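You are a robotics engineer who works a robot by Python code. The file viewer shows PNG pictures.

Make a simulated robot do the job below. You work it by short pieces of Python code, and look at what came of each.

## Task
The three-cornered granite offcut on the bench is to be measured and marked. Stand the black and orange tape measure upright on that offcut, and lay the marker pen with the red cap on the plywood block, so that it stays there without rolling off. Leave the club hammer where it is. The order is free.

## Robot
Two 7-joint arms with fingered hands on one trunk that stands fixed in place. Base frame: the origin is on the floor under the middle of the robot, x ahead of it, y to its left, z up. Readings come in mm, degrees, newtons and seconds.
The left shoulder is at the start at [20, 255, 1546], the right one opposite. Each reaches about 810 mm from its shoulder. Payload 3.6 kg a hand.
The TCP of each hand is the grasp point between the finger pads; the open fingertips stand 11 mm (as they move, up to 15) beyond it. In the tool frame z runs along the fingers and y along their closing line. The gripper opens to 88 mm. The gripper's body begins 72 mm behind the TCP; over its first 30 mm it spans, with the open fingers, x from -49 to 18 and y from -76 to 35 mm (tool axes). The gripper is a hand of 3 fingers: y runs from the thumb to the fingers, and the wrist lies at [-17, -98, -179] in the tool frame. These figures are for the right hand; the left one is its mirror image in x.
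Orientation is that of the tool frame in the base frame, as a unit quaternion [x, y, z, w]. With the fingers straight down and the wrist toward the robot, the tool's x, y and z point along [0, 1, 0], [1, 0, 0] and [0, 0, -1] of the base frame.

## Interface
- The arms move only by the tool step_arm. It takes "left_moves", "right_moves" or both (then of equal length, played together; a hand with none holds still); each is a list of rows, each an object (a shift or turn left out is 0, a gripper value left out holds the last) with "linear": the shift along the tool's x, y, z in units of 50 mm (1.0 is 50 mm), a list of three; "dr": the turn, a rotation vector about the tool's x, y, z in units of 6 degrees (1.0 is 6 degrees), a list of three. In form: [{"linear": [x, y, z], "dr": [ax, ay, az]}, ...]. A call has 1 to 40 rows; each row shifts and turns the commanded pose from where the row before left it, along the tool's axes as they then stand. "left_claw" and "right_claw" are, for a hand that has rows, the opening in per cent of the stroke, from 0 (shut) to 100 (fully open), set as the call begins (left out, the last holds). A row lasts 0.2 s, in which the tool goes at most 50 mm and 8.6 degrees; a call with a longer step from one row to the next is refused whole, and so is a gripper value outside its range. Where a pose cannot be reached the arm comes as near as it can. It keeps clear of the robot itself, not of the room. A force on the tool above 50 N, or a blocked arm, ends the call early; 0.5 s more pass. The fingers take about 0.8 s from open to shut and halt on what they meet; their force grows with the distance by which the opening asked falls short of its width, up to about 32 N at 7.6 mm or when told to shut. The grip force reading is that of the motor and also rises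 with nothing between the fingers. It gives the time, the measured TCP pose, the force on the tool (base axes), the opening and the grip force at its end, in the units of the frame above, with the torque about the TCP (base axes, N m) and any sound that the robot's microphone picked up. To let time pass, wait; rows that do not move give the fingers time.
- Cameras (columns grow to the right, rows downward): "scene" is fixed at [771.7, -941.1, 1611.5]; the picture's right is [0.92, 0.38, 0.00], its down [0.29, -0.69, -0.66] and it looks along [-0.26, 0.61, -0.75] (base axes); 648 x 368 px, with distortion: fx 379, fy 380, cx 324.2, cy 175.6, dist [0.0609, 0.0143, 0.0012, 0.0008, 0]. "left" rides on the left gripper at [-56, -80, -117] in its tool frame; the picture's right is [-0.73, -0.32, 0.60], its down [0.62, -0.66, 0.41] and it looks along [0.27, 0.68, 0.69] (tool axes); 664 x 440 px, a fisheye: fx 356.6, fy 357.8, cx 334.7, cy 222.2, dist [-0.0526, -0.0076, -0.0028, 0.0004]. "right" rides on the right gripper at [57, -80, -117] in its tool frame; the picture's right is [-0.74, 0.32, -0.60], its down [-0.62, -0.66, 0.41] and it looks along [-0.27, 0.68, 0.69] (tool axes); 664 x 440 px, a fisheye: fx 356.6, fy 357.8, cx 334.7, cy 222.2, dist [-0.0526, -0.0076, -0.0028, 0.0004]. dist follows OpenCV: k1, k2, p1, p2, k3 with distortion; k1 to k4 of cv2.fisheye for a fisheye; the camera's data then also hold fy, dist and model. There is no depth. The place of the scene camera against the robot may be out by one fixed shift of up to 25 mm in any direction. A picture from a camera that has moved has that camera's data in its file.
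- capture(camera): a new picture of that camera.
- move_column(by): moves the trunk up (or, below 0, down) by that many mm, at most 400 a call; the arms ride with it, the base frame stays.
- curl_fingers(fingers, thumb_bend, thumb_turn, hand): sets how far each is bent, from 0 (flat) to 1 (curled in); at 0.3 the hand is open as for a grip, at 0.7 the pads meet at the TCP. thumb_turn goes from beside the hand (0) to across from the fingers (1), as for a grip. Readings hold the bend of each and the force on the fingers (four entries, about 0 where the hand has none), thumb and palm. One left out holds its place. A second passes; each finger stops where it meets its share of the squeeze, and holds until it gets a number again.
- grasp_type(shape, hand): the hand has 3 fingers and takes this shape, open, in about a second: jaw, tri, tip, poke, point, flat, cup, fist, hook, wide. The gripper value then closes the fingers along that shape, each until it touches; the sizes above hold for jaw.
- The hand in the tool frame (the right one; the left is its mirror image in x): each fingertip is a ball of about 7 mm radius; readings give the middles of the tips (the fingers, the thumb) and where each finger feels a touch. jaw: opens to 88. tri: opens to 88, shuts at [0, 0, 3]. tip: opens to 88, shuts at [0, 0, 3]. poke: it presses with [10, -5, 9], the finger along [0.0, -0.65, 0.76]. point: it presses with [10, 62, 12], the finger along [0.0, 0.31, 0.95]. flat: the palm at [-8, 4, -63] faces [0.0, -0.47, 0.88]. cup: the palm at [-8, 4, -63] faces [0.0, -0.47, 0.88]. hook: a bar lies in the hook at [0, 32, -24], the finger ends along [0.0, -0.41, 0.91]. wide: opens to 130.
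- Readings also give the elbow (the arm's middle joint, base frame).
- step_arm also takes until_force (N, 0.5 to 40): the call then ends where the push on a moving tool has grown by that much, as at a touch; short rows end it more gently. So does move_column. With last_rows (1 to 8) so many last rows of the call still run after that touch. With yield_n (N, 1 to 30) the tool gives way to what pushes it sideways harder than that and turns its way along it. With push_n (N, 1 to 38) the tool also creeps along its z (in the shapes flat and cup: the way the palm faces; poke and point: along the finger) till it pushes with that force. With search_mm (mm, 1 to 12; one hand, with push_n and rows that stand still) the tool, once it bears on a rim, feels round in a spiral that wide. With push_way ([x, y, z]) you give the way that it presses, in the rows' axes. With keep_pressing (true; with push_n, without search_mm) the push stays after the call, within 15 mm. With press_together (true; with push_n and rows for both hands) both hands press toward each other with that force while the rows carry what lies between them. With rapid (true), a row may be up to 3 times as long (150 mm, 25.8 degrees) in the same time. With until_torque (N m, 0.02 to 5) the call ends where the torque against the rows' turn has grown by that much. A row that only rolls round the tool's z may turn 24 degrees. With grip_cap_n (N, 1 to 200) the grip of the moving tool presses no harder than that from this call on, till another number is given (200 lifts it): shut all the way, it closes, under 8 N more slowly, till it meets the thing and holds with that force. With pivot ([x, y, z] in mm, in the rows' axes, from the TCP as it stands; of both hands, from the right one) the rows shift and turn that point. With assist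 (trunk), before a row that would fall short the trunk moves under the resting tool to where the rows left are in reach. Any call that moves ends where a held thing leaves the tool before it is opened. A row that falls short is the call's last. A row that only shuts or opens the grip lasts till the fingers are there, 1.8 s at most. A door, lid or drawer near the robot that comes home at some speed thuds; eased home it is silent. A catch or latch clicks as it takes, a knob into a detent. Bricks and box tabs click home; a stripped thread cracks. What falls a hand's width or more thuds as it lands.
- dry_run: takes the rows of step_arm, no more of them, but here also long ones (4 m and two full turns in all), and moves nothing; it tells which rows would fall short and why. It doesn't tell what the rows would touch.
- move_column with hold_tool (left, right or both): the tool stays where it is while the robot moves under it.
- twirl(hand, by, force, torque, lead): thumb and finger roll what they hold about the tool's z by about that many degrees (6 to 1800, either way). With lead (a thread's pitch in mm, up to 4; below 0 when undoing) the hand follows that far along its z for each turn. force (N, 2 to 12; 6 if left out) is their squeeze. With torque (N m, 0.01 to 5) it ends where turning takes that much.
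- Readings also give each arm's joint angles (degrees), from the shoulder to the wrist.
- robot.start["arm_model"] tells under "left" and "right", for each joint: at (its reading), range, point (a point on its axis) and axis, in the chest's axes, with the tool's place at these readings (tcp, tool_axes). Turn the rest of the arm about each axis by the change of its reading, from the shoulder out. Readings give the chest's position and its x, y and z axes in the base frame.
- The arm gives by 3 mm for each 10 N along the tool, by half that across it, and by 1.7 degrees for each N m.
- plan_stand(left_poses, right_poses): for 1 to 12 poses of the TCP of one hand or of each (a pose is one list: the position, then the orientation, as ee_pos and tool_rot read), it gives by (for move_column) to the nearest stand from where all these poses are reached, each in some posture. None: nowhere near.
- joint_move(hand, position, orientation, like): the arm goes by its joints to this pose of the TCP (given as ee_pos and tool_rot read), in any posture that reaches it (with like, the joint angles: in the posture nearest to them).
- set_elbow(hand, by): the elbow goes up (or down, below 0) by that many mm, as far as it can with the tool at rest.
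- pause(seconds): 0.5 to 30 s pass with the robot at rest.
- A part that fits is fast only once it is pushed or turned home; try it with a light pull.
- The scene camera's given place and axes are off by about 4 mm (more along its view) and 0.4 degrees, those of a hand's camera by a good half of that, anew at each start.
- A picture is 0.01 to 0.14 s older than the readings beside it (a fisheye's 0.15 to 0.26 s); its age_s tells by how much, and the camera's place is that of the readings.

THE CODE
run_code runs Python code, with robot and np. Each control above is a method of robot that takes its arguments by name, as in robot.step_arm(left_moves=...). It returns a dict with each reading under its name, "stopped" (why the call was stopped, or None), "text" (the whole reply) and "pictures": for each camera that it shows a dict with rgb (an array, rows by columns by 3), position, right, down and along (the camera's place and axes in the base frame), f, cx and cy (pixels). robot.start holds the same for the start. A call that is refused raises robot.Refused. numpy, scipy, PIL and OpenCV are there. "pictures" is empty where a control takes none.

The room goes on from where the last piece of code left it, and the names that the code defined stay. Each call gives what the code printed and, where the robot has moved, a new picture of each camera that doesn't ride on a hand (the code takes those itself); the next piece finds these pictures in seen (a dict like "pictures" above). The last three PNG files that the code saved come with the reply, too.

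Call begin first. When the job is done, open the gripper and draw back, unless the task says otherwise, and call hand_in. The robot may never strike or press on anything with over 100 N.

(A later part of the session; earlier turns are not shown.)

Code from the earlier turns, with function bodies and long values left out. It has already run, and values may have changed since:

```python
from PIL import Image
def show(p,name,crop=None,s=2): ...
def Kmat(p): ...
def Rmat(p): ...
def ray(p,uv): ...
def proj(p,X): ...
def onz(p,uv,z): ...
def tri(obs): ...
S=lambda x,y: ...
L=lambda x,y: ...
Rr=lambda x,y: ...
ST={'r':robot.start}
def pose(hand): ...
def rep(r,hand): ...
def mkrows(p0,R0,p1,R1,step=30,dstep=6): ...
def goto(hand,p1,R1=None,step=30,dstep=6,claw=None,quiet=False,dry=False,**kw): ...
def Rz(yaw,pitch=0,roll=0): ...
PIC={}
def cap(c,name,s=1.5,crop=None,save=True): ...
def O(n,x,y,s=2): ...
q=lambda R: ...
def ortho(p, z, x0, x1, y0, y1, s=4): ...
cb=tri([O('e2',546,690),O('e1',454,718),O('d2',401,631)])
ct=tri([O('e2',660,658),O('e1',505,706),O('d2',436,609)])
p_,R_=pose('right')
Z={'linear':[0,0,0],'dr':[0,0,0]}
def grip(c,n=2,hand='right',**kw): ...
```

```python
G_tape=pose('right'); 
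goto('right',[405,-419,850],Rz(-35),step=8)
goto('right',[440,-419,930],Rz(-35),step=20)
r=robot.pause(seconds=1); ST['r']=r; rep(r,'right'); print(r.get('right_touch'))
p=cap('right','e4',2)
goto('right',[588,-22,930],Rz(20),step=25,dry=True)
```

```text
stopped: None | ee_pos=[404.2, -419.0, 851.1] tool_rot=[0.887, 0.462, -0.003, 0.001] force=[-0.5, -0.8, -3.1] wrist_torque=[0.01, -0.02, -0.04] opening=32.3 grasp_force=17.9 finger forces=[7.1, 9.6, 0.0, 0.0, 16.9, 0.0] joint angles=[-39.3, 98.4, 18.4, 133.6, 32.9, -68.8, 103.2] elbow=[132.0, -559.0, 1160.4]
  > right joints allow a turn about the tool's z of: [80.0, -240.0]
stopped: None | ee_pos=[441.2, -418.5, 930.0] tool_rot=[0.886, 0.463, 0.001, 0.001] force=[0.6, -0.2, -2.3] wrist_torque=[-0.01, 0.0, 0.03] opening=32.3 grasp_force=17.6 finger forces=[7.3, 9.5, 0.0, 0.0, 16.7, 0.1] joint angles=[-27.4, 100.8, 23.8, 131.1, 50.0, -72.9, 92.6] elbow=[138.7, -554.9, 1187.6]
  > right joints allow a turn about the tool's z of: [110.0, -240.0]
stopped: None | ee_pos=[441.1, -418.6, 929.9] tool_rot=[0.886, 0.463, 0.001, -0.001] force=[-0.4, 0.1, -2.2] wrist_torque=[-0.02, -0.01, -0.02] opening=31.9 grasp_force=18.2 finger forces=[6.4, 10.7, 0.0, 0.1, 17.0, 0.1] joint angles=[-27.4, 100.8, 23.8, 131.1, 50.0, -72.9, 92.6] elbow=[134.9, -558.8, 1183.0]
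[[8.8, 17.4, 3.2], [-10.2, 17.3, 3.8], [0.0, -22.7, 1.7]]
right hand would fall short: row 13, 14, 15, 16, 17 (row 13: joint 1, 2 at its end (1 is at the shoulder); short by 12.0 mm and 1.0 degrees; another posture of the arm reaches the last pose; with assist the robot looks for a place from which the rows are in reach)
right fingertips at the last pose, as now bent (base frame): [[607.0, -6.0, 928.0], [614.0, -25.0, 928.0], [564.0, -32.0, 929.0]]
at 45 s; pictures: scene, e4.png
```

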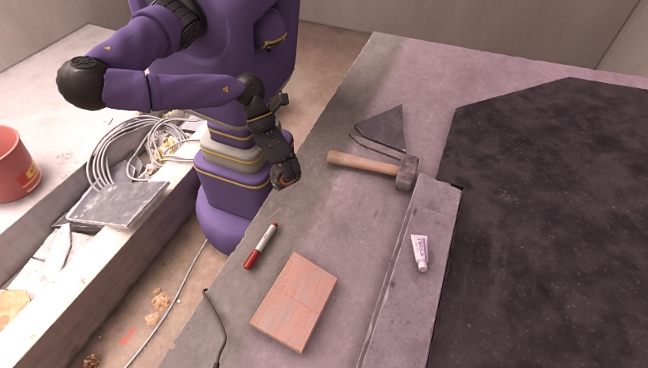

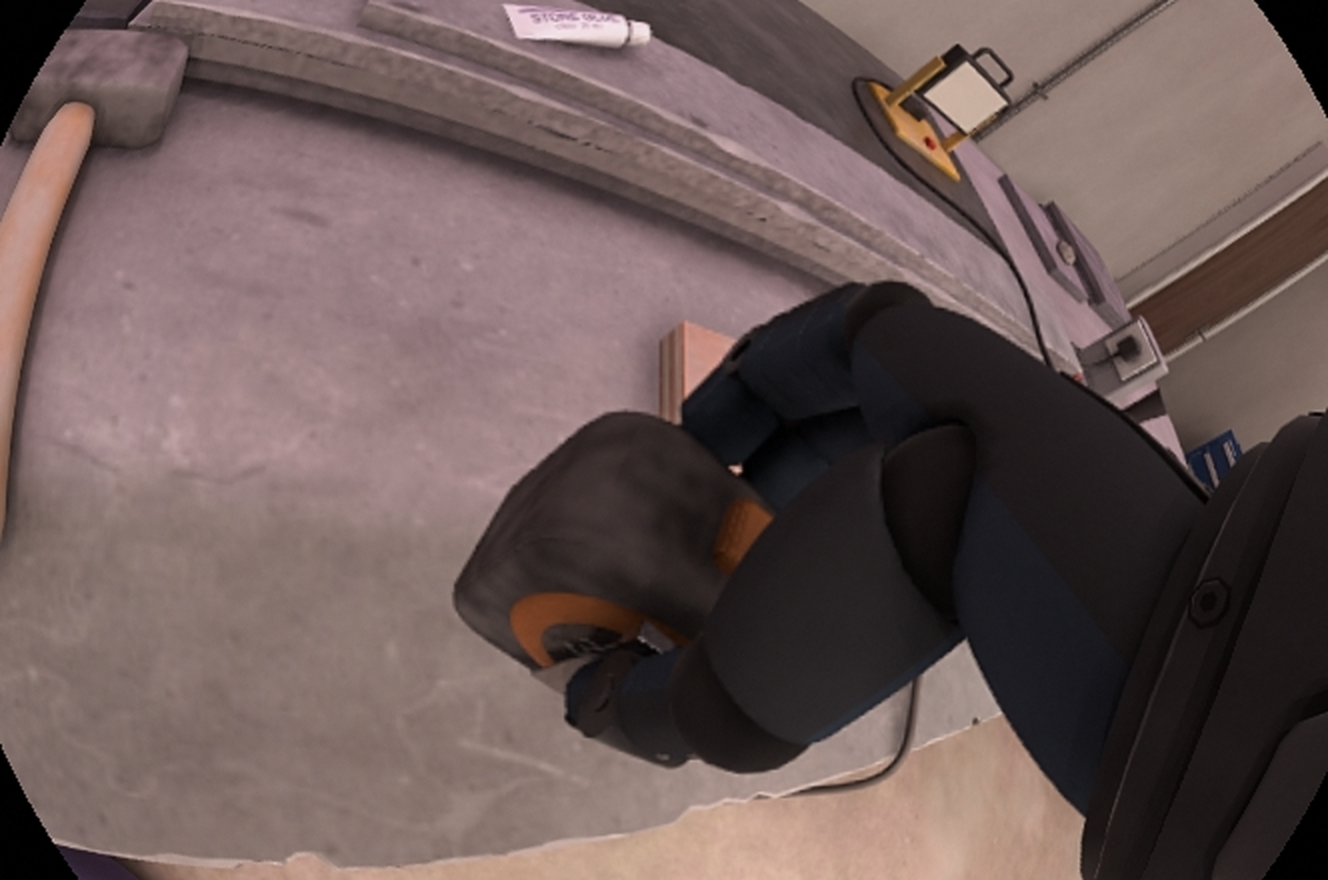

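```python
goto('right',[530,-400,930],Rz(-15),step=20)
r=robot.set_elbow(hand='right',by=-100); ST['r']=r; rep(r,'right')
for yaw in (20,35):
    goto('right',[588,-22,930],Rz(yaw),step=25,dry=True)
```

```text
stopped: None | ee_pos=[531.7, -401.4, 929.4] tool_rot=[0.795, 0.606, 0.002, 0.0] force=[-0.7, -0.1, -2.6] wrist_torque=[0.03, 0.01, -0.01] opening=31.9 grasp_force=18.2 finger forces=[6.2, 10.6, 0.0, 0.0, 16.9, 0.1] joint angles=[-38.2, 117.0, 28.3, 112.7, 59.0, -47.0, 76.8] elbow=[204.3, -526.8, 1229.4]
  > right joints allow a turn about the tool's z of: [130.0, -20.0]
stopped: None | ee_pos=[529.0, -402.2, 929.4] tool_rot=[0.796, 0.605, 0.001, 0.0] force=[-0.7, -0.2, -3.1] wrist_torque=[0.01, 0.02, 0.03] opening=32.1 grasp_force=17.6 finger forces=[6.4, 10.6, 0.0, 0.1, 16.9, 0.0] joint angles=[-61.8, 107.3, 60.4, 112.9, 56.8, -59.2, 67.2] elbow=[186.9, -543.8, 1170.6]
  > right hand out of reach, approached as far as the arm can: row 1
right hand would fall short: row 12, 13, 14, 15, 16 (row 12: joint 1, 2 at its end (1 is at the shoulder); short by 16.0 mm and 1.0 degrees; another posture of the arm reaches the last pose; with assist the robot looks for a place from which the rows are in reach)
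right fingertips at the last pose, as now bent (base frame): [[604.0, -3.0, 928.0], [611.0, -22.0, 928.0], [561.0, -30.0, 929.0]]
right hand would fall short: row 13, 14, 15, 16 (row 13: joint 1, 2 at its end (1 is at the shoulder); short by 26.0 mm and 3.0 degrees; another posture of the arm reaches the last pose; with assist the robot looks for a place from which the rows are in reach)
right fingertips at the last pose, as now bent (base frame): [[600.0, 1.0, 928.0], [611.0, -16.0, 928.0], [565.0, -36.0, 929.0]]
at 48 s; pictures: scene
```

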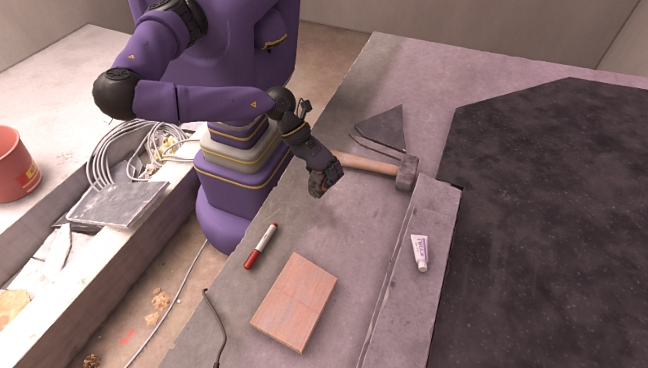

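```python
goto('right',[420,-490,940],Rz(0),step=20)
r=robot.set_elbow(hand='right',by=-150); ST['r']=r; rep(r,'right')
for yaw in (20,35):
    goto('right',[588,-22,930],Rz(yaw),step=25,dry=True)
```

```text
stopped: None | ee_pos=[421.7, -489.4, 938.9] tool_rot=[0.705, 0.709, 0.001, -0.001] force=[-0.4, 0.5, -2.4] wrist_torque=[0.0, 0.01, 0.01] opening=32.1 grasp_force=17.7 finger forces=[7.0, 9.7, 0.0, 0.1, 16.8, 0.1] joint angles=[-42.5, 74.5, 53.2, 119.1, 71.3, -60.6, 18.6] elbow=[37.8, -564.0, 1092.0]
  > right joints allow a turn about the tool's z of: [140.0, -190.0]
stopped: None | ee_pos=[421.4, -490.3, 940.5] tool_rot=[0.705, 0.709, 0.002, -0.002] force=[0.0, 1.0, -2.9] wrist_torque=[0.0, 0.02, 0.01] opening=32.1 grasp_force=18.1 finger forces=[7.1, 9.6, 0.0, 0.0, 16.7, 0.0] joint angles=[6.1, 47.7, 33.0, 119.2, 56.2, -93.8, 2.4] elbow=[92.3, -494.8, 941.3]
every row is in reach
right fingertips at the last pose, as now bent (base frame): [[606.0, -4.0, 925.0], [613.0, -23.0, 925.0], [563.0, -30.0, 926.0]]
every row is in reach
right fingertips at the last pose, as now bent (base frame): [[601.0, 0.0, 925.0], [613.0, -17.0, 925.0], [566.0, -37.0, 926.0]]
at 52 s; pictures: scene
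```

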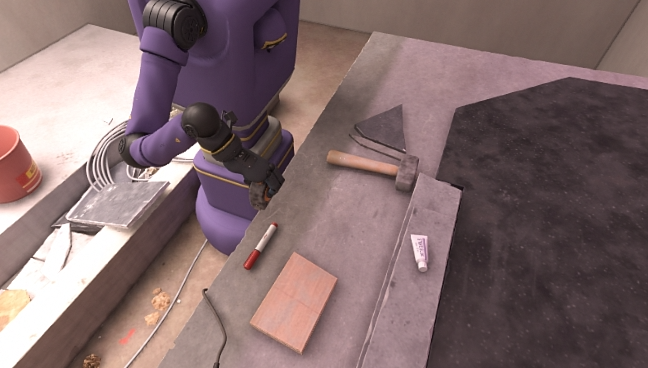

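```python
goto('right',[505,-256,935],Rz(12),step=20)
goto('right',[588,-22,930],Rz(25),step=20)
p=cap('right','f1',2)
```

```text
stopped: None | ee_pos=[505.4, -253.6, 933.9] tool_rot=[0.631, 0.776, -0.002, 0.001] force=[0.2, -0.3, -1.9] wrist_torque=[0.01, 0.02, 0.02] opening=32.1 grasp_force=17.9 finger forces=[7.4, 9.4, 0.0, 0.0, 16.8, 0.0] joint angles=[38.5, 34.2, -16.4, 122.9, 37.4, -99.6, 22.7] elbow=[228.3, -421.9, 928.1]
  > right joints allow a turn about the tool's z of: [30.0, -210.0]
stopped: None | ee_pos=[587.8, -24.6, 929.5] tool_rot=[0.537, 0.843, 0.003, -0.001] force=[-0.2, 0.2, -1.6] wrist_torque=[0.0, 0.01, -0.02] opening=32.1 grasp_force=18.2 finger forces=[7.6, 9.3, 0.1, 0.1, 16.8, 0.1] joint angles=[61.8, 8.3, -44.3, 91.3, 29.9, -88.4, 25.1] elbow=[337.9, -279.8, 973.9]
  > right joints allow a turn about the tool's z of: [60.0, -100.0]
at 59 s; pictures: scene, f1.png
```

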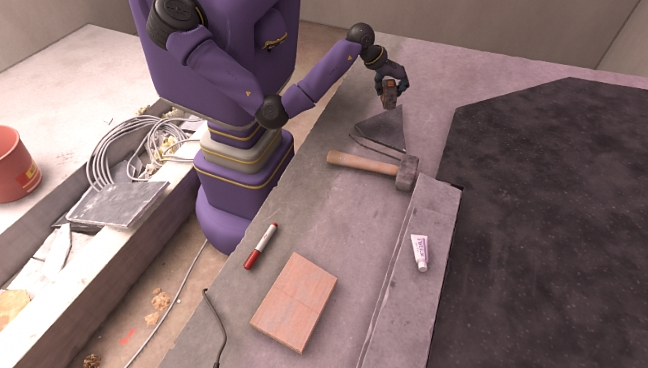

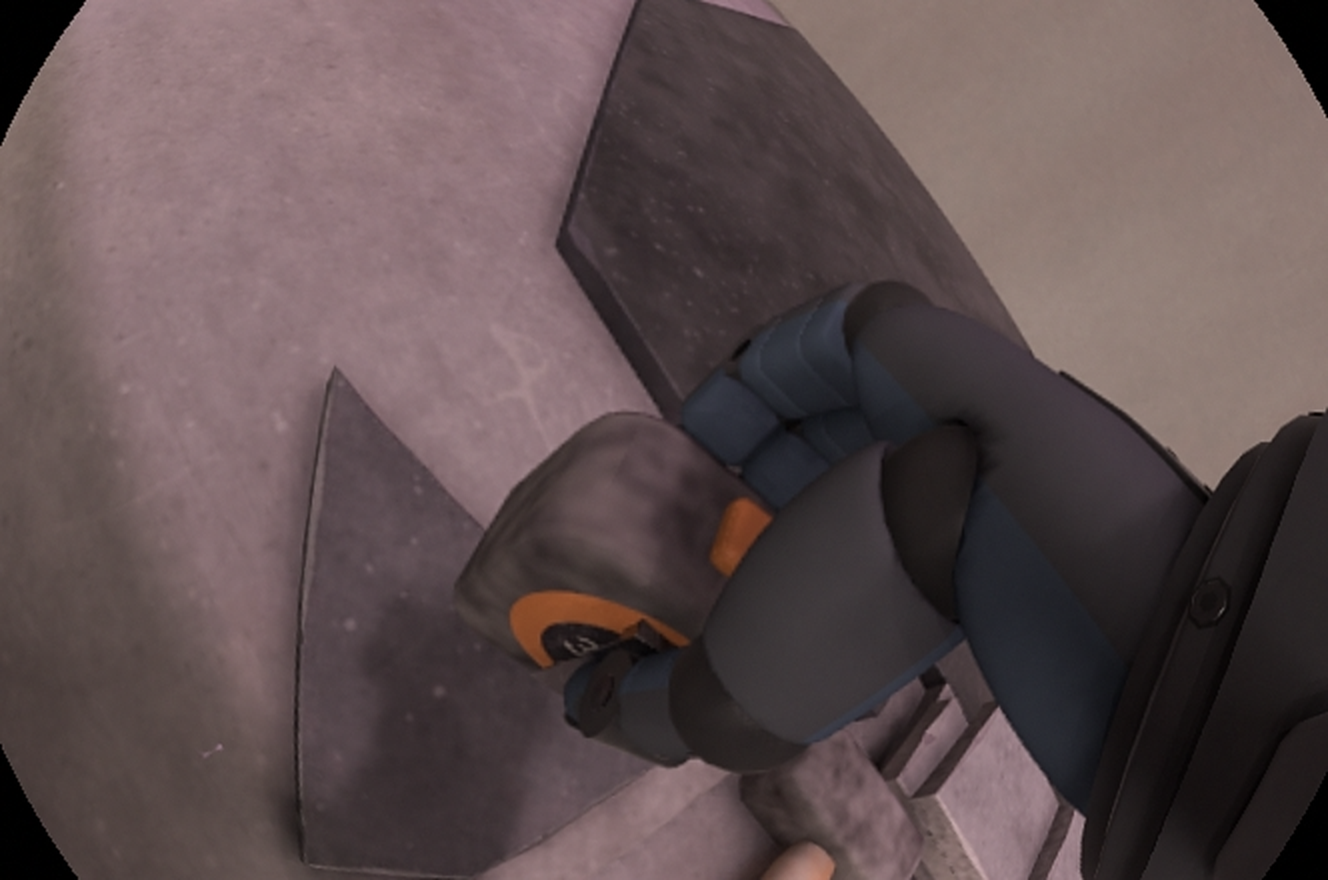

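```python
print('A',onz(*O('f1',336,368),795),'B',onz(*O('f1',304,862),795),'spot',onz(*O('f1',439,691),795))
print('spot',tri([O('f1',439,691),O('b1',937,270),O('b2',1080,290),O('b3',919,454)]))
print('B',tri([O('f1',304,862),O('b2',1242,378),O('b3',1107,513),Rr(165,112)]))
print('A',tri([O('f1',336,368),O('b2',829,436),O('b3',684,645),Rr(167,5)]))
r=robot.set_elbow(hand='right',by=60); ST['r']=r; rep(r,'right')
goto('right',[590,-22,860],Rz(25),step=15)
p=cap('right','f2',2)
```

```text
A [612.28468714 105.60309355 795.        ] B [498.89619172 -51.11971519 795.        ] spot [582.57983835 -26.85682337 795.        ]
spot (array([582.7, -23.4, 798.4]), [3.5, 1.6, 2.5, 2.3])
B (array([499.2, -48.7, 794.2]), [2.5, 2.9, 1.3, 1.5])
A (array([617.9, 111.6, 787.6]), [2.8, 2.9, 2.2, 0.5])
stopped: None | ee_pos=[587.9, -24.7, 929.4] tool_rot=[0.537, 0.844, 0.002, 0.0] force=[0.3, -0.1, -3.7] wrist_torque=[0.01, 0.02, 0.0] opening=32.1 grasp_force=17.7 finger forces=[7.4, 9.2, 0.1, 0.1, 16.7, 0.0] joint angles=[76.2, 18.0, -65.8, 91.3, 44.8, -77.5, 39.8] elbow=[361.5, -325.6, 1038.9]
stopped: None | ee_pos=[589.1, -20.9, 861.6] tool_rot=[0.536, 0.844, 0.0, -0.001] force=[0.2, -0.5, -3.6] wrist_torque=[-0.01, -0.05, 0.01] opening=32.1 grasp_force=18.0 finger forces=[7.6, 9.1, 0.0, 0.0, 16.7, 0.0] joint angles=[69.8, 17.0, -68.3, 87.1, 39.2, -70.3, 39.2] elbow=[350.6, -319.6, 1008.1]
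  > right joints allow a turn about the tool's z of: [110.0, -90.0]
at 61 s; pictures: scene, f2.png
```

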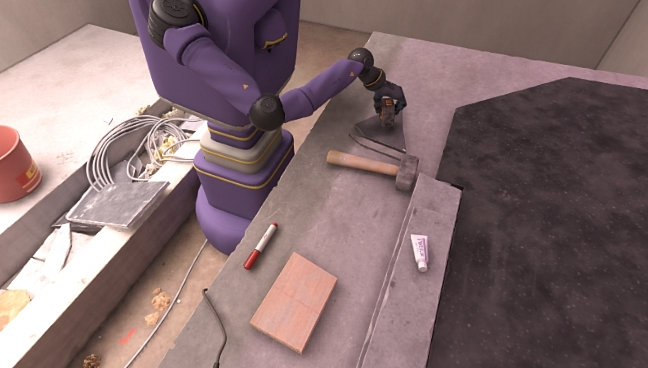

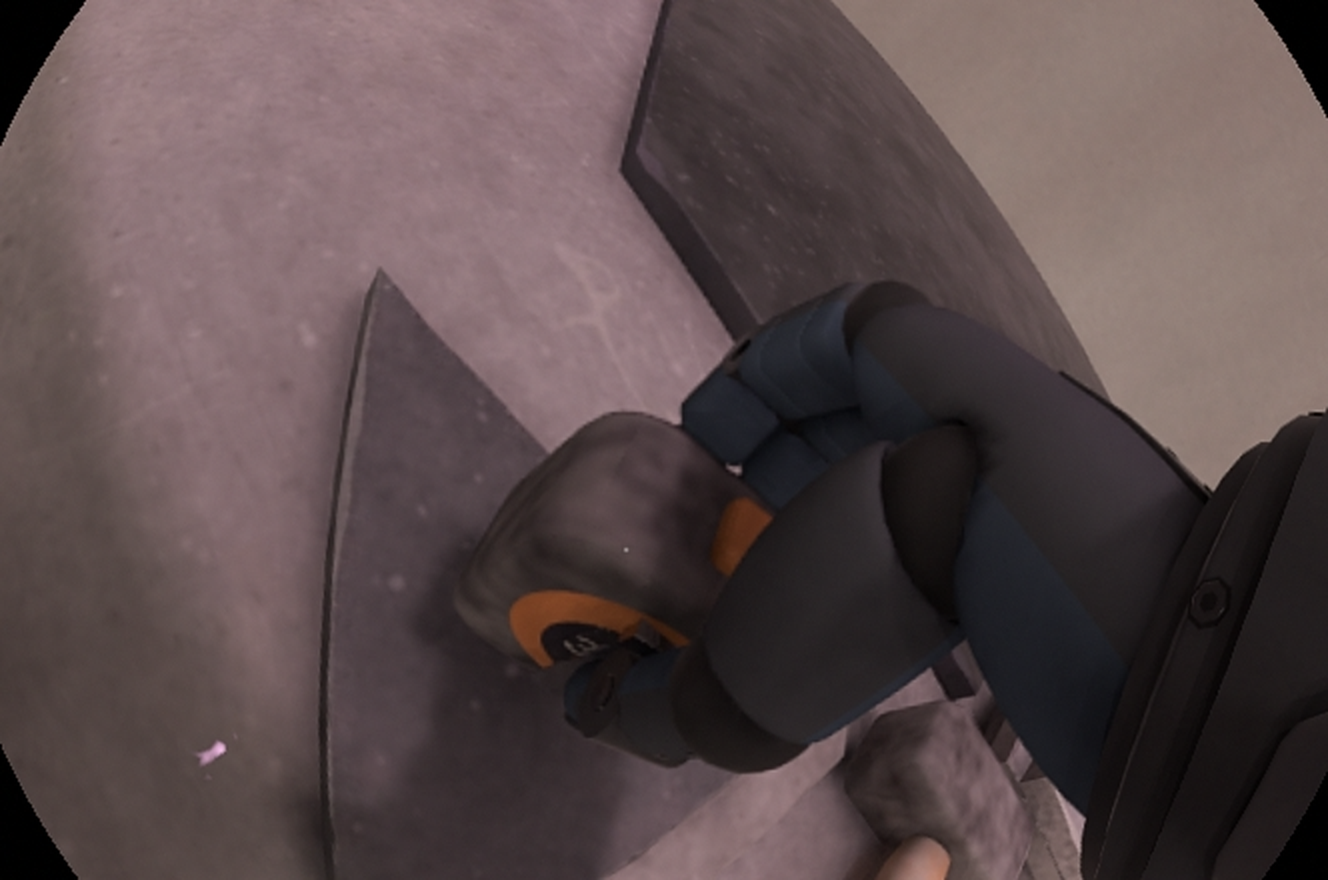

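```python
goto('right',[591,-22,826],Rz(25),step=1.5,until_force=4)
r=robot.pause(seconds=1); ST['r']=r; rep(r,'right'); print(r.get('right_touch'))
p=cap('right','f3',2)
```

```text
stopped: stopped in row 19 (right hand): the force on the tool changed by as much as was asked; the commanded pose now lies on the row's line, as far along as the tool got | ee_pos=[592.4, -21.2, 836.8] tool_rot=[0.536, 0.844, 0.0, -0.001] force=[-0.3, -0.8, -1.2] wrist_torque=[0.02, -0.02, 0.01] opening=31.8 grasp_force=18.2 finger forces=[7.8, 9.6, 0.0, 0.1, 17.6, 0.0] joint angles=[68.2, 16.7, -69.8, 84.3, 37.9, -66.7, 39.0] elbow=[345.5, -318.0, 1000.7]
  > right joints allow a turn about the tool's z of: [100.0, -80.0]
  > stopped in row 19 (right hand): the force on the tool changed by as much as was asked; the commanded pose now lies on the row's line, as far along as the tool got
stopped: None | ee_pos=[592.4, -21.3, 836.8] tool_rot=[0.536, 0.844, 0.0, -0.001] force=[-0.4, 0.4, -0.7] wrist_torque=[0.01, -0.01, -0.04] opening=31.8 grasp_force=17.8 finger forces=[7.8, 9.5, 0.1, 0.0, 17.5, 0.1] joint angles=[68.2, 16.7, -69.8, 84.4, 37.9, -66.7, 39.1] elbow=[345.5, -318.0, 1000.7]
[[10.3, 16.7, 3.0], [-10.5, 16.6, 3.1], [-0.4, -23.1, 3.6]]
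at 67 s; pictures: scene, f3.png
```

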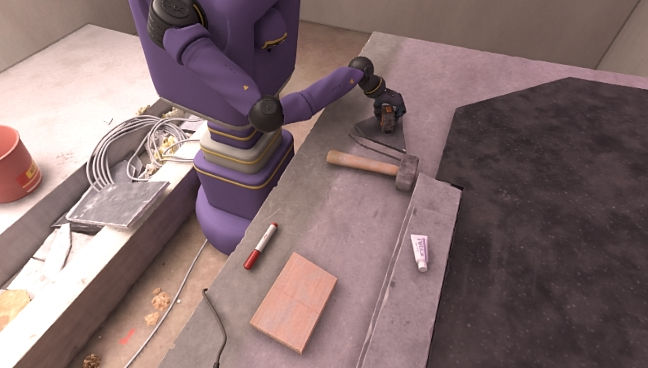

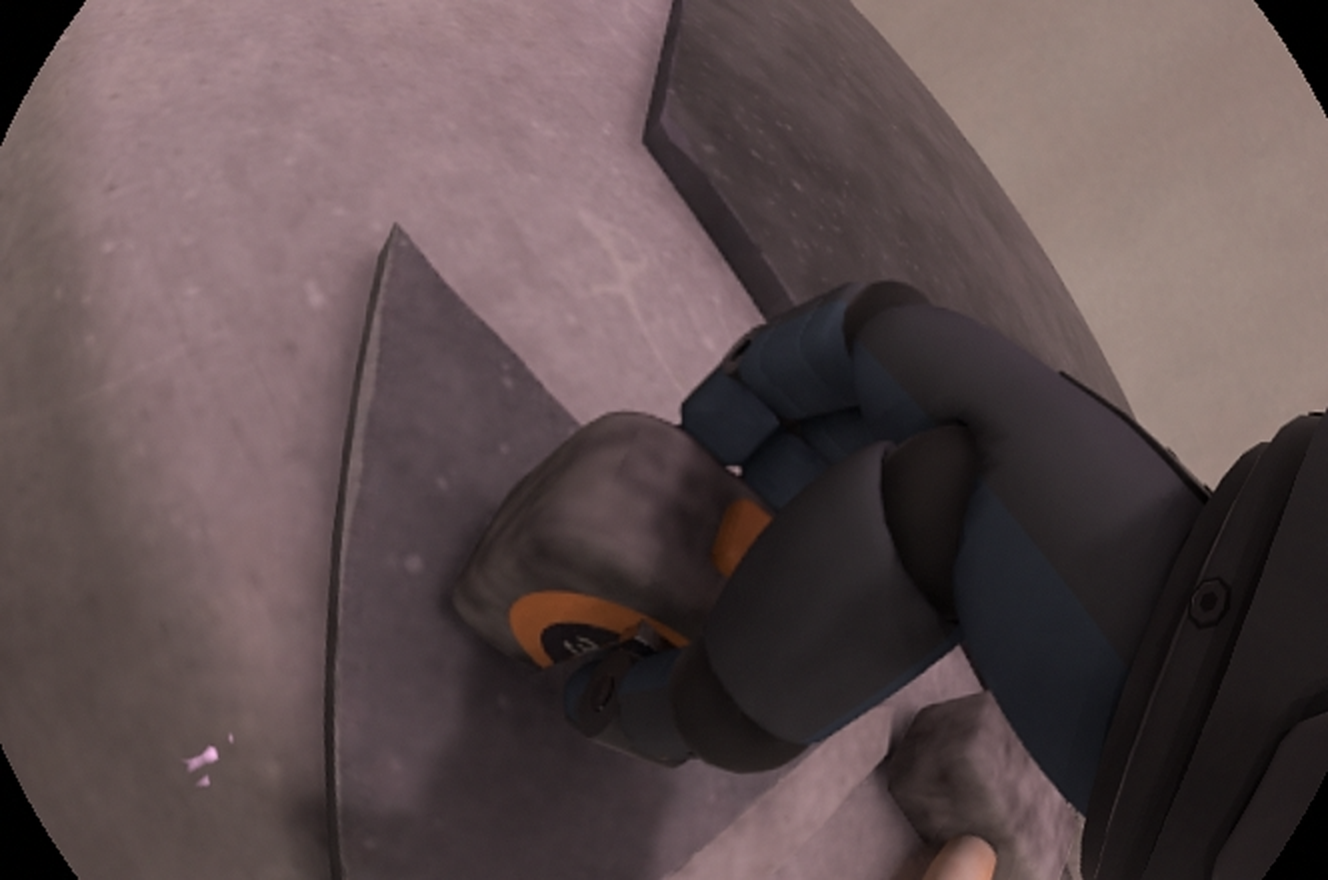

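```python
r=robot.step_arm(right_moves=[{'linear':[0,0,0.6/50],'dr':[0,0,0]},Z,Z,Z]); ST['r']=r; rep(r,'right')
grip(45,3)
grip(60,2)
grip(90,2)
p=cap('right','f4',2)
```

```text
stopped: None | ee_pos=[592.0, -21.3, 836.6] tool_rot=[0.536, 0.844, 0.001, -0.001] force=[0.5, -0.7, 0.8] wrist_torque=[0.04, -0.03, 0.0] opening=31.8 grasp_force=18.6 finger forces=[8.3, 9.7, 0.0, 0.0, 17.2, 0.1] joint angles=[68.1, 16.7, -69.8, 84.5, 37.7, -66.7, 39.2] elbow=[346.6, -316.9, 1000.7]
  > right joints allow a turn about the tool's z of: [100.0, -80.0]
stopped: None | ee_pos=[591.9, -20.9, 836.7] tool_rot=[0.536, 0.844, 0.0, -0.001] force=[-0.2, 1.1, 0.1] wrist_torque=[-0.02, 0.02, -0.03] opening=40.4 grasp_force=0.1 finger forces=[0.0, 0.0, 0.0, 0.1, 0.8, 0.0] joint angles=[68.1, 16.6, -69.9, 84.3, 37.8, -66.6, 39.1] elbow=[346.6, -316.9, 1000.7]
  > right joints allow a turn about the tool's z of: [100.0, -80.0]
  tips [[10.3, 26.9, 4.1], [-9.6, 26.6, 3.9], [0.1, -30.3, 3.8]] {'right_touch': [None, None, [0.4, -22.1, 3.1]]}
stopped: None | ee_pos=[592.2, -21.0, 836.9] tool_rot=[0.536, 0.844, 0.0, -0.001] force=[0.6, 0.4, 1.0] wrist_torque=[-0.02, 0.01, -0.05] opening=54.4 grasp_force=0.1 finger forces=[0.0, 0.0, 0.0, 0.0, 0.0, 0.1] joint angles=[68.1, 16.6, -69.9, 84.3, 37.8, -66.6, 39.1] elbow=[346.6, -316.9, 1000.7]
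  > right joints allow a turn about the tool's z of: [100.0, -80.0]
  tips [[9.0, 33.6, 4.1], [-9.6, 34.5, 3.7], [-0.8, -35.1, 2.4]] {}
stopped: None | ee_pos=[592.1, -20.9, 836.8] tool_rot=[0.536, 0.844, 0.0, -0.001] force=[0.6, 0.4, 0.2] wrist_torque=[0.02, 0.02, -0.03] opening=79.0 grasp_force=0.0 finger forces=[0.0, 0.1, 0.1, 0.0, 0.0, 0.0] joint angles=[68.1, 16.6, -69.9, 84.3, 37.8, -66.6, 39.1] elbow=[346.6, -316.9, 1000.7]
  > right joints allow a turn about the tool's z of: [100.0, -80.0]
  tips [[9.9, 45.3, 4.3], [-10.4, 45.8, 3.9], [0.1, -48.5, 1.6]] {}
at 71 s; pictures: scene, f4.png
```

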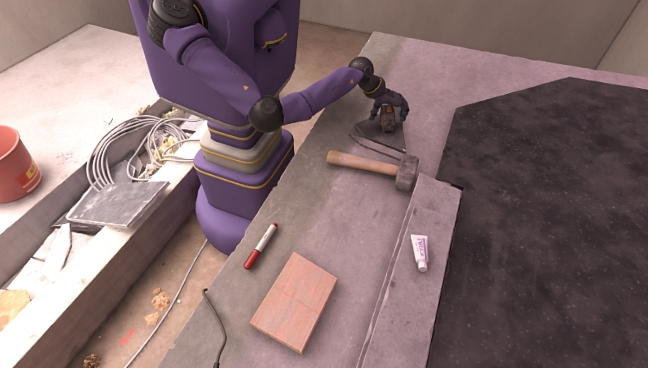

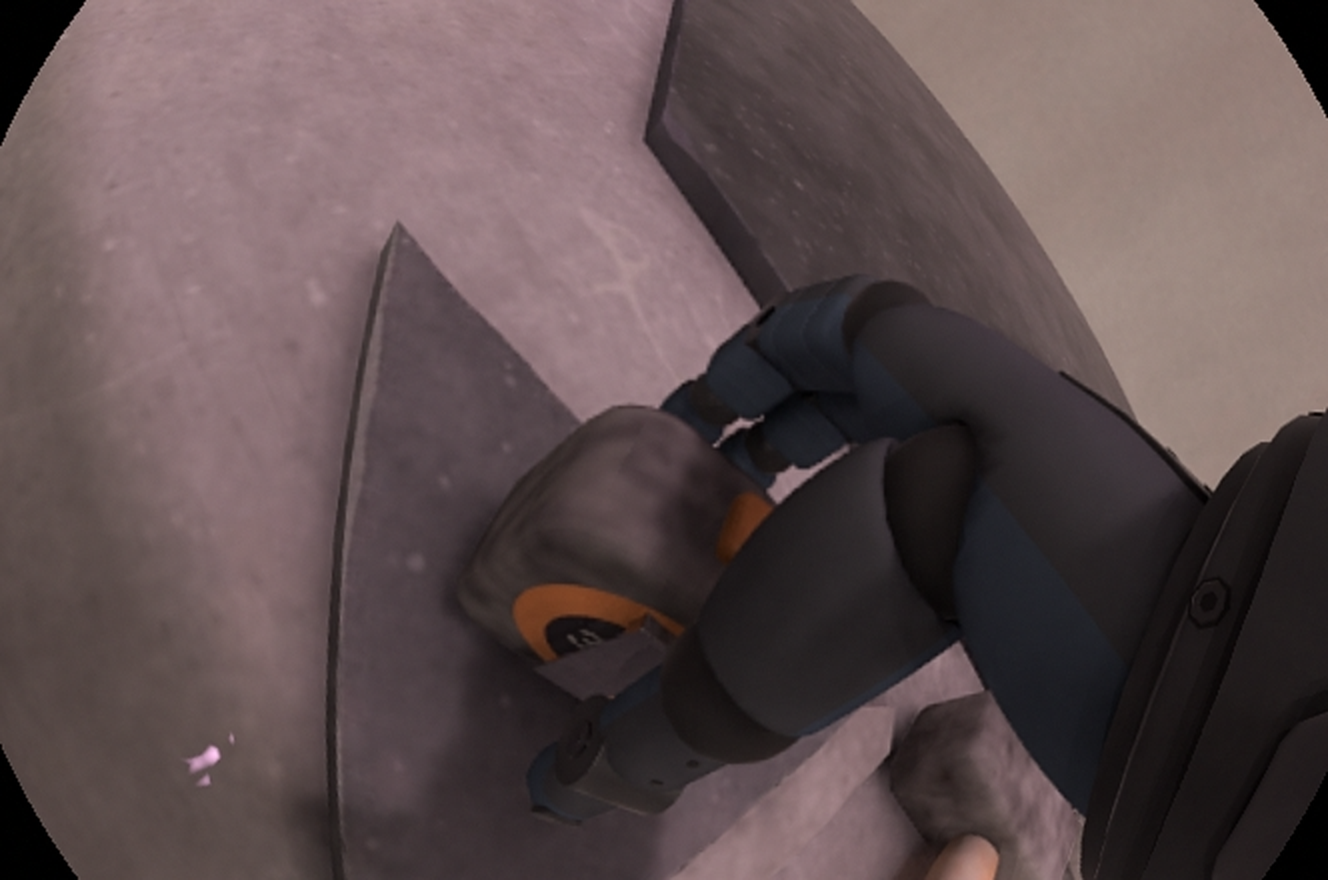

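```python
goto('right',[592,-21,940],Rz(25),step=15)
goto('right',[545,-140,940],Rz(15),step=25,quiet=True); cap('right','f5',2)
goto('right',[470,-400,940],Rz(0),step=25,quiet=True)
goto('right',[430,-590,880],Rz(-3),step=25); cap('right','g1',2)
```

```text
stopped: None | ee_pos=[591.9, -19.3, 938.6] tool_rot=[0.536, 0.844, 0.0, -0.001] force=[-0.9, -0.1, 0.3] wrist_torque=[0.02, -0.05, -0.01] opening=79.0 grasp_force=0.1 finger forces=[0.0, 0.0, 0.0, 0.0, 0.1, 0.0] joint angles=[76.3, 16.4, -64.3, 89.3, 44.8, -78.3, 38.3] elbow=[363.7, -318.5, 1043.1]
  > right joints allow a turn about the tool's z of: [110.0, -90.0]
stopped: None | ee_pos=[429.4, -588.3, 883.7] tool_rot=[0.725, 0.689, -0.002, 0.001] force=[-0.4, 0.4, 0.0] wrist_torque=[-0.01, 0.0, 0.0] opening=79.0 grasp_force=0.0 finger forces=[0.1, 0.0, 0.0, 0.1, 0.0, 0.0] joint angles=[47.4, 100.9, -62.1, 99.0, 92.3, -29.8, 4.2] elbow=[64.8, -566.1, 1177.6]
  > right joints allow a turn about the tool's z of: [0.0, 0.0]
at 80 s; pictures: scene, f5.png, g1.png
```

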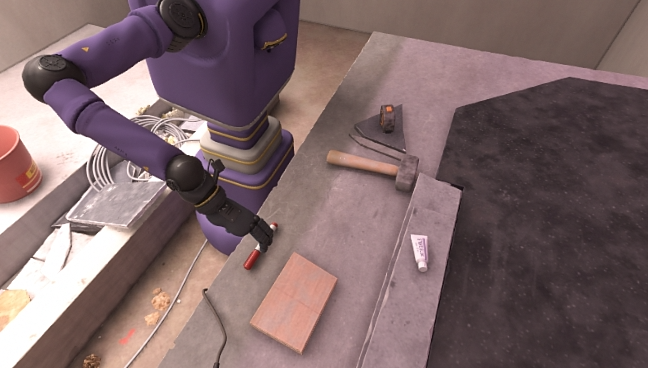

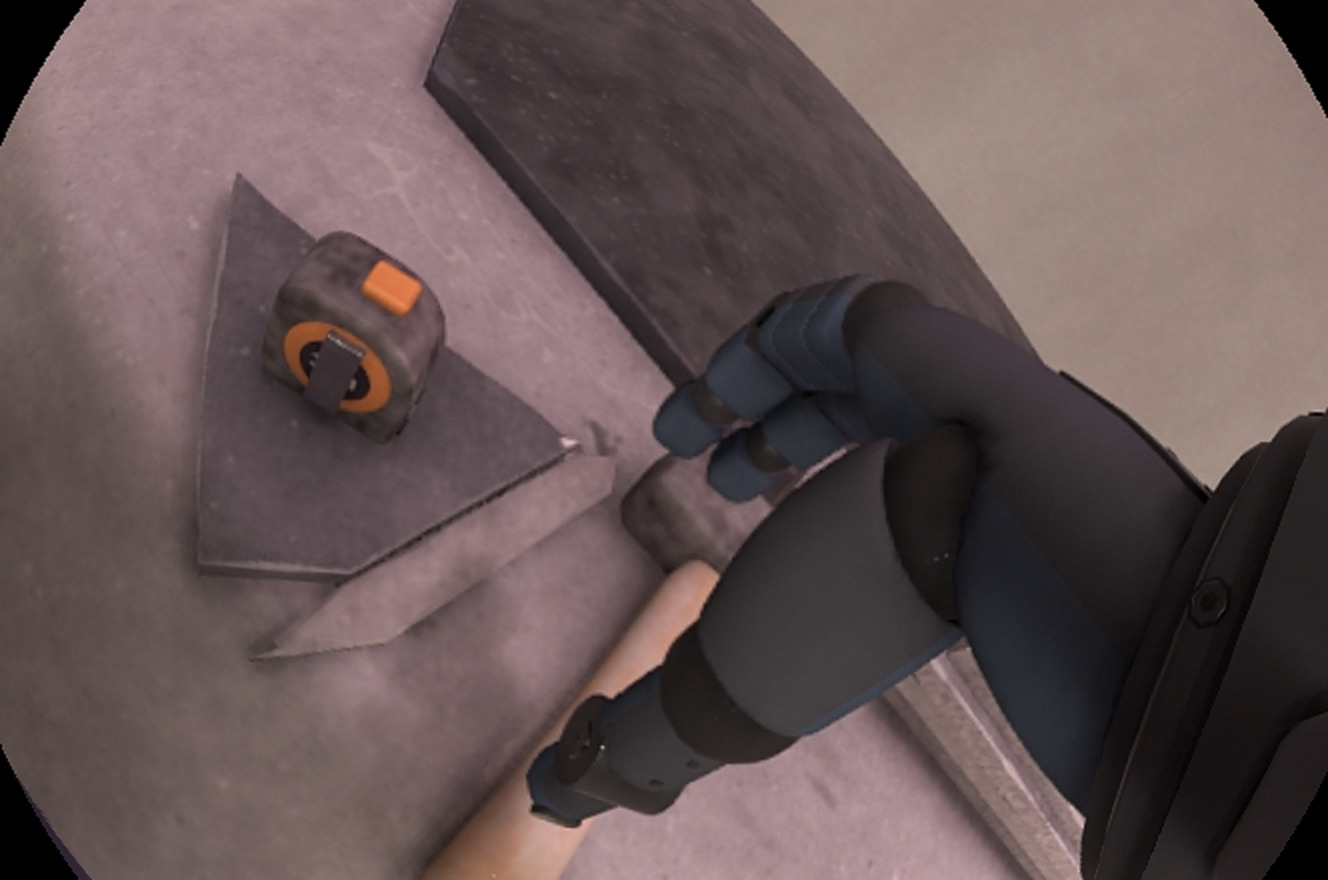

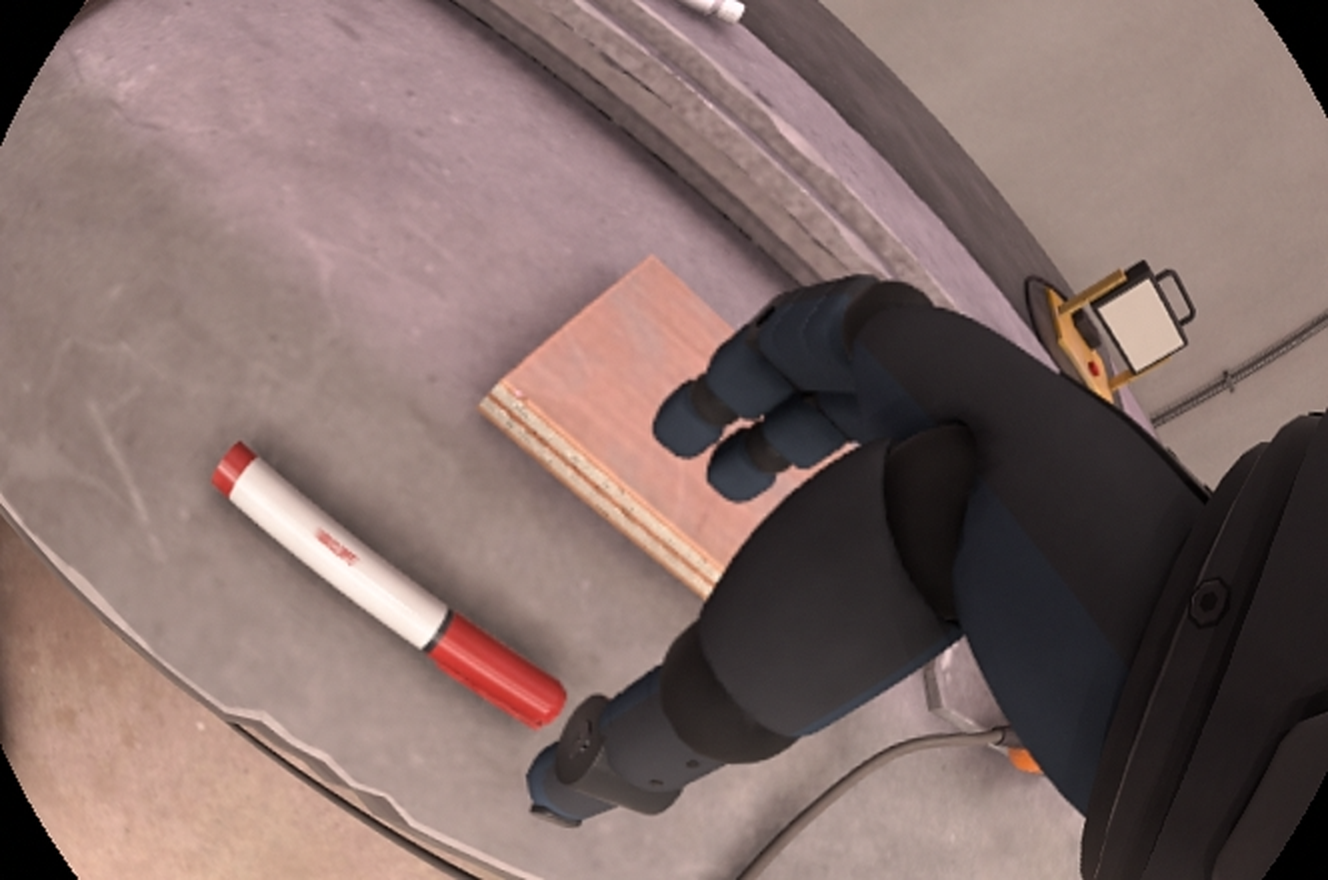

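```python
r=robot.set_elbow(hand='right',by=-130); ST['r']=r; rep(r,'right')
grip(50,3)
ims=[ortho(PIC[n],788,395,465,-635,-470,6) for n in ('g1','c3','d1','a2')]
Image.fromarray(np.vstack([np.hstack(ims[:2]),np.hstack(ims[2:])])).save('o.png')
```

```text
stopped: None | ee_pos=[429.5, -587.9, 883.8] tool_rot=[0.727, 0.687, -0.002, 0.002] force=[-0.3, 0.2, 0.1] wrist_torque=[0.0, -0.01, -0.03] opening=79.0 grasp_force=0.0 finger forces=[0.0, 0.0, 0.1, 0.0, 0.0, 0.0] joint angles=[156.4, 111.2, -143.8, 99.2, 72.6, -58.3, -0.3] elbow=[45.7, -552.8, 1046.8]
stopped: None | ee_pos=[429.8, -587.9, 883.8] tool_rot=[0.727, 0.687, -0.002, 0.002] force=[0.1, 0.3, 0.9] wrist_torque=[0.0, 0.04, -0.01] opening=42.8 grasp_force=0.1 finger forces=[0.1, 0.0, 0.0, 0.0, 0.0, 0.1] joint angles=[156.4, 111.2, -143.8, 99.2, 72.6, -58.2, -0.3] elbow=[45.7, -552.8, 1046.8]
  > right joints allow a turn about the tool's z of: [180.0, -150.0]
  tips [[9.8, 28.9, 3.2], [-10.4, 28.9, 3.2], [-0.1, -29.7, 2.9]] {}
at 85 s; pictures: scene, o.png
```

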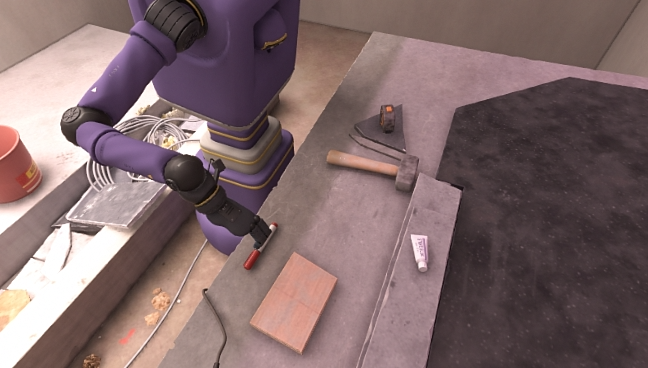

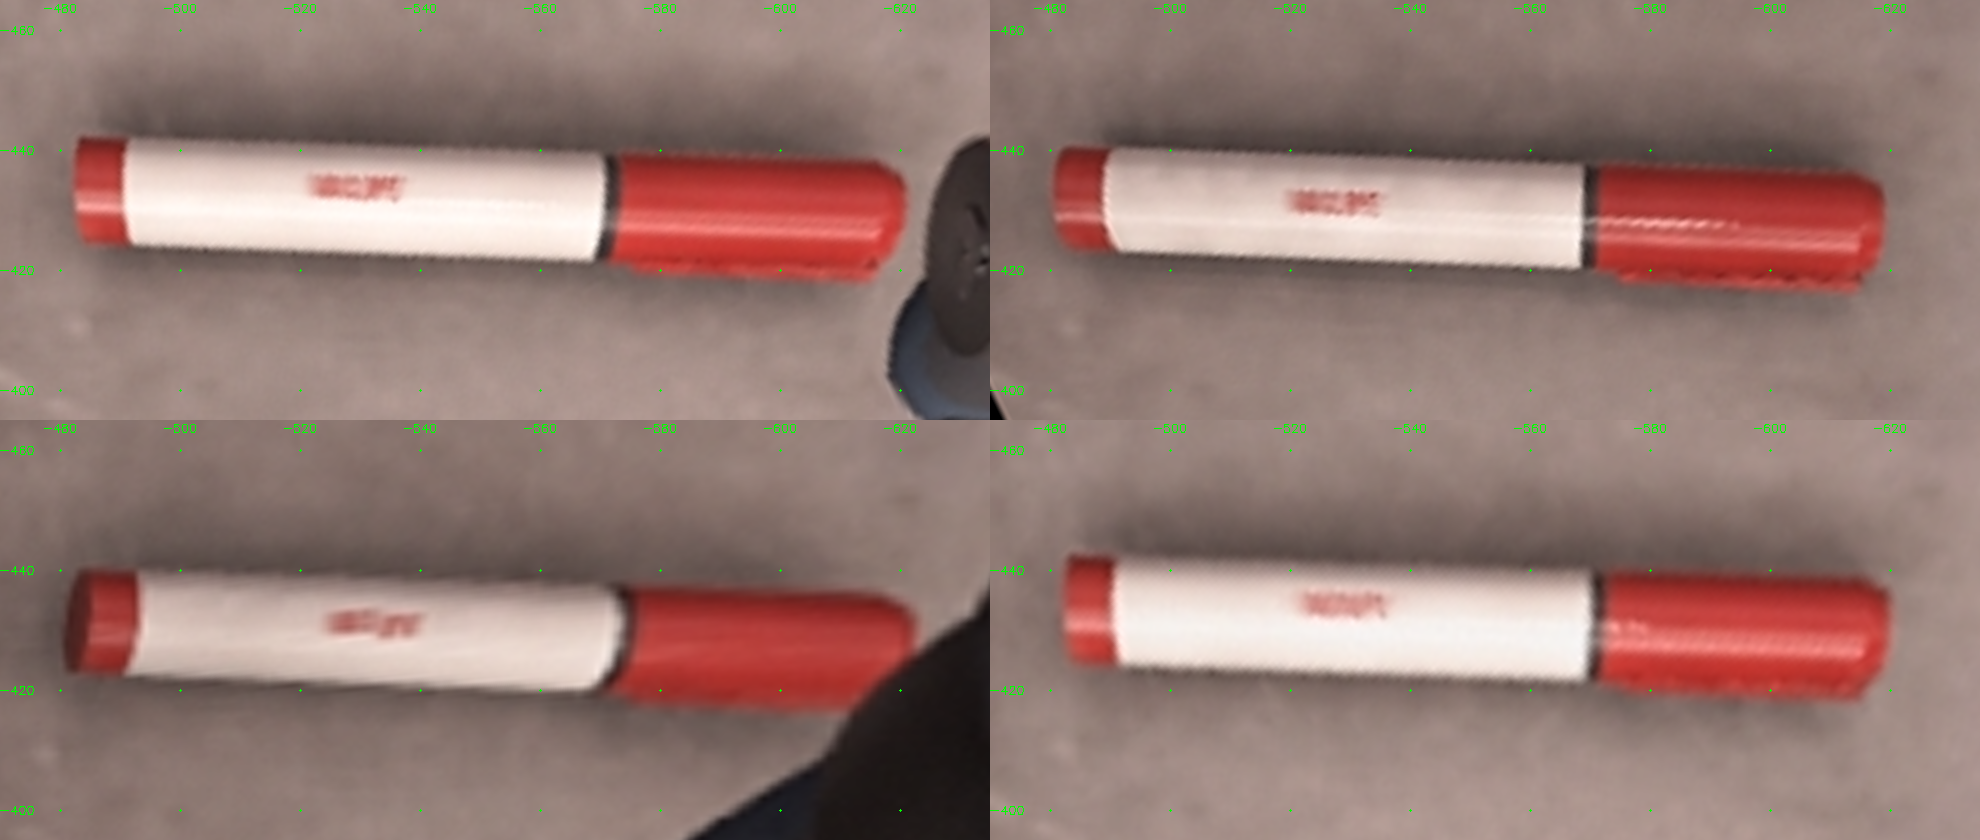

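```python
def drypath(hand,wps):
    p0,R0=pose(hand); rows=[]
    for p1,R1 in wps:
        rr=mkrows(p0,R0,np.array(p1,float),R1,25,6); rows+=rr; p0,R0=np.array(p1,float),R1; print(len(rows),end=' ')
    print(robot.dry_run(**{hand+'_moves':rows})['text'])
drypath('right',[([430.5,-551,850],Rz(-2)),([430.5,-551,790],Rz(-2)),([430.5,-551,860],Rz(-2)),([572,-646,860],Rz(-8)),([572,-646,808],Rz(-8)),([572,-646,900],Rz(-8))])
```

```text
3 6 9 16 19 23 every row is in reach
right fingertips at the last pose, as now bent (base frame): [[602.0, -640.0, 898.0], [599.0, -660.0, 898.0], [542.0, -641.0, 897.0]]
at 85 s; pictures: scene
```

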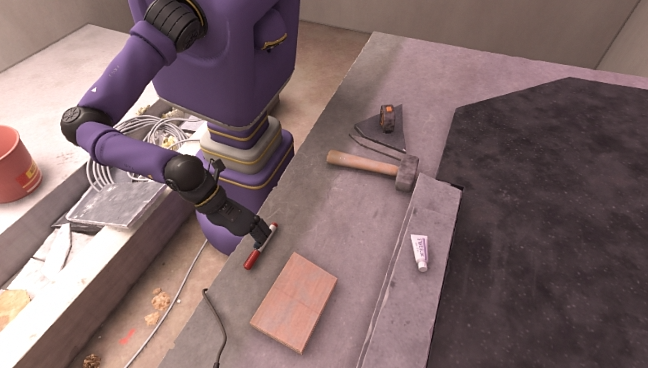

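```python
goto('right',[430.5,-551,850],Rz(-2),step=15,quiet=True)
goto('right',[430.5,-551,812],Rz(-2),step=8)
p=cap('right','g2',2)
ims=[ortho(PIC[n],z,395,465,-635,-470,6) for n,z in (('g2',788),('g2',785))]
Image.fromarray(np.vstack(ims)).save('o.png')
```

```text
stopped: None | ee_pos=[432.4, -551.3, 810.5] tool_rot=[0.719, 0.695, 0.002, -0.002] force=[0.1, 0.5, 0.3] wrist_torque=[0.0, -0.03, 0.0] opening=43.2 grasp_force=0.1 finger forces=[0.0, 0.0, 0.0, 0.0, 0.0, 0.0] joint angles=[131.2, 97.5, -147.5, 99.7, 72.1, -30.2, 14.5] elbow=[65.8, -567.3, 1112.3]
  > right joints allow a turn about the tool's z of: [170.0, 0.0]
at 88 s; pictures: scene, g2.png, o.png
```

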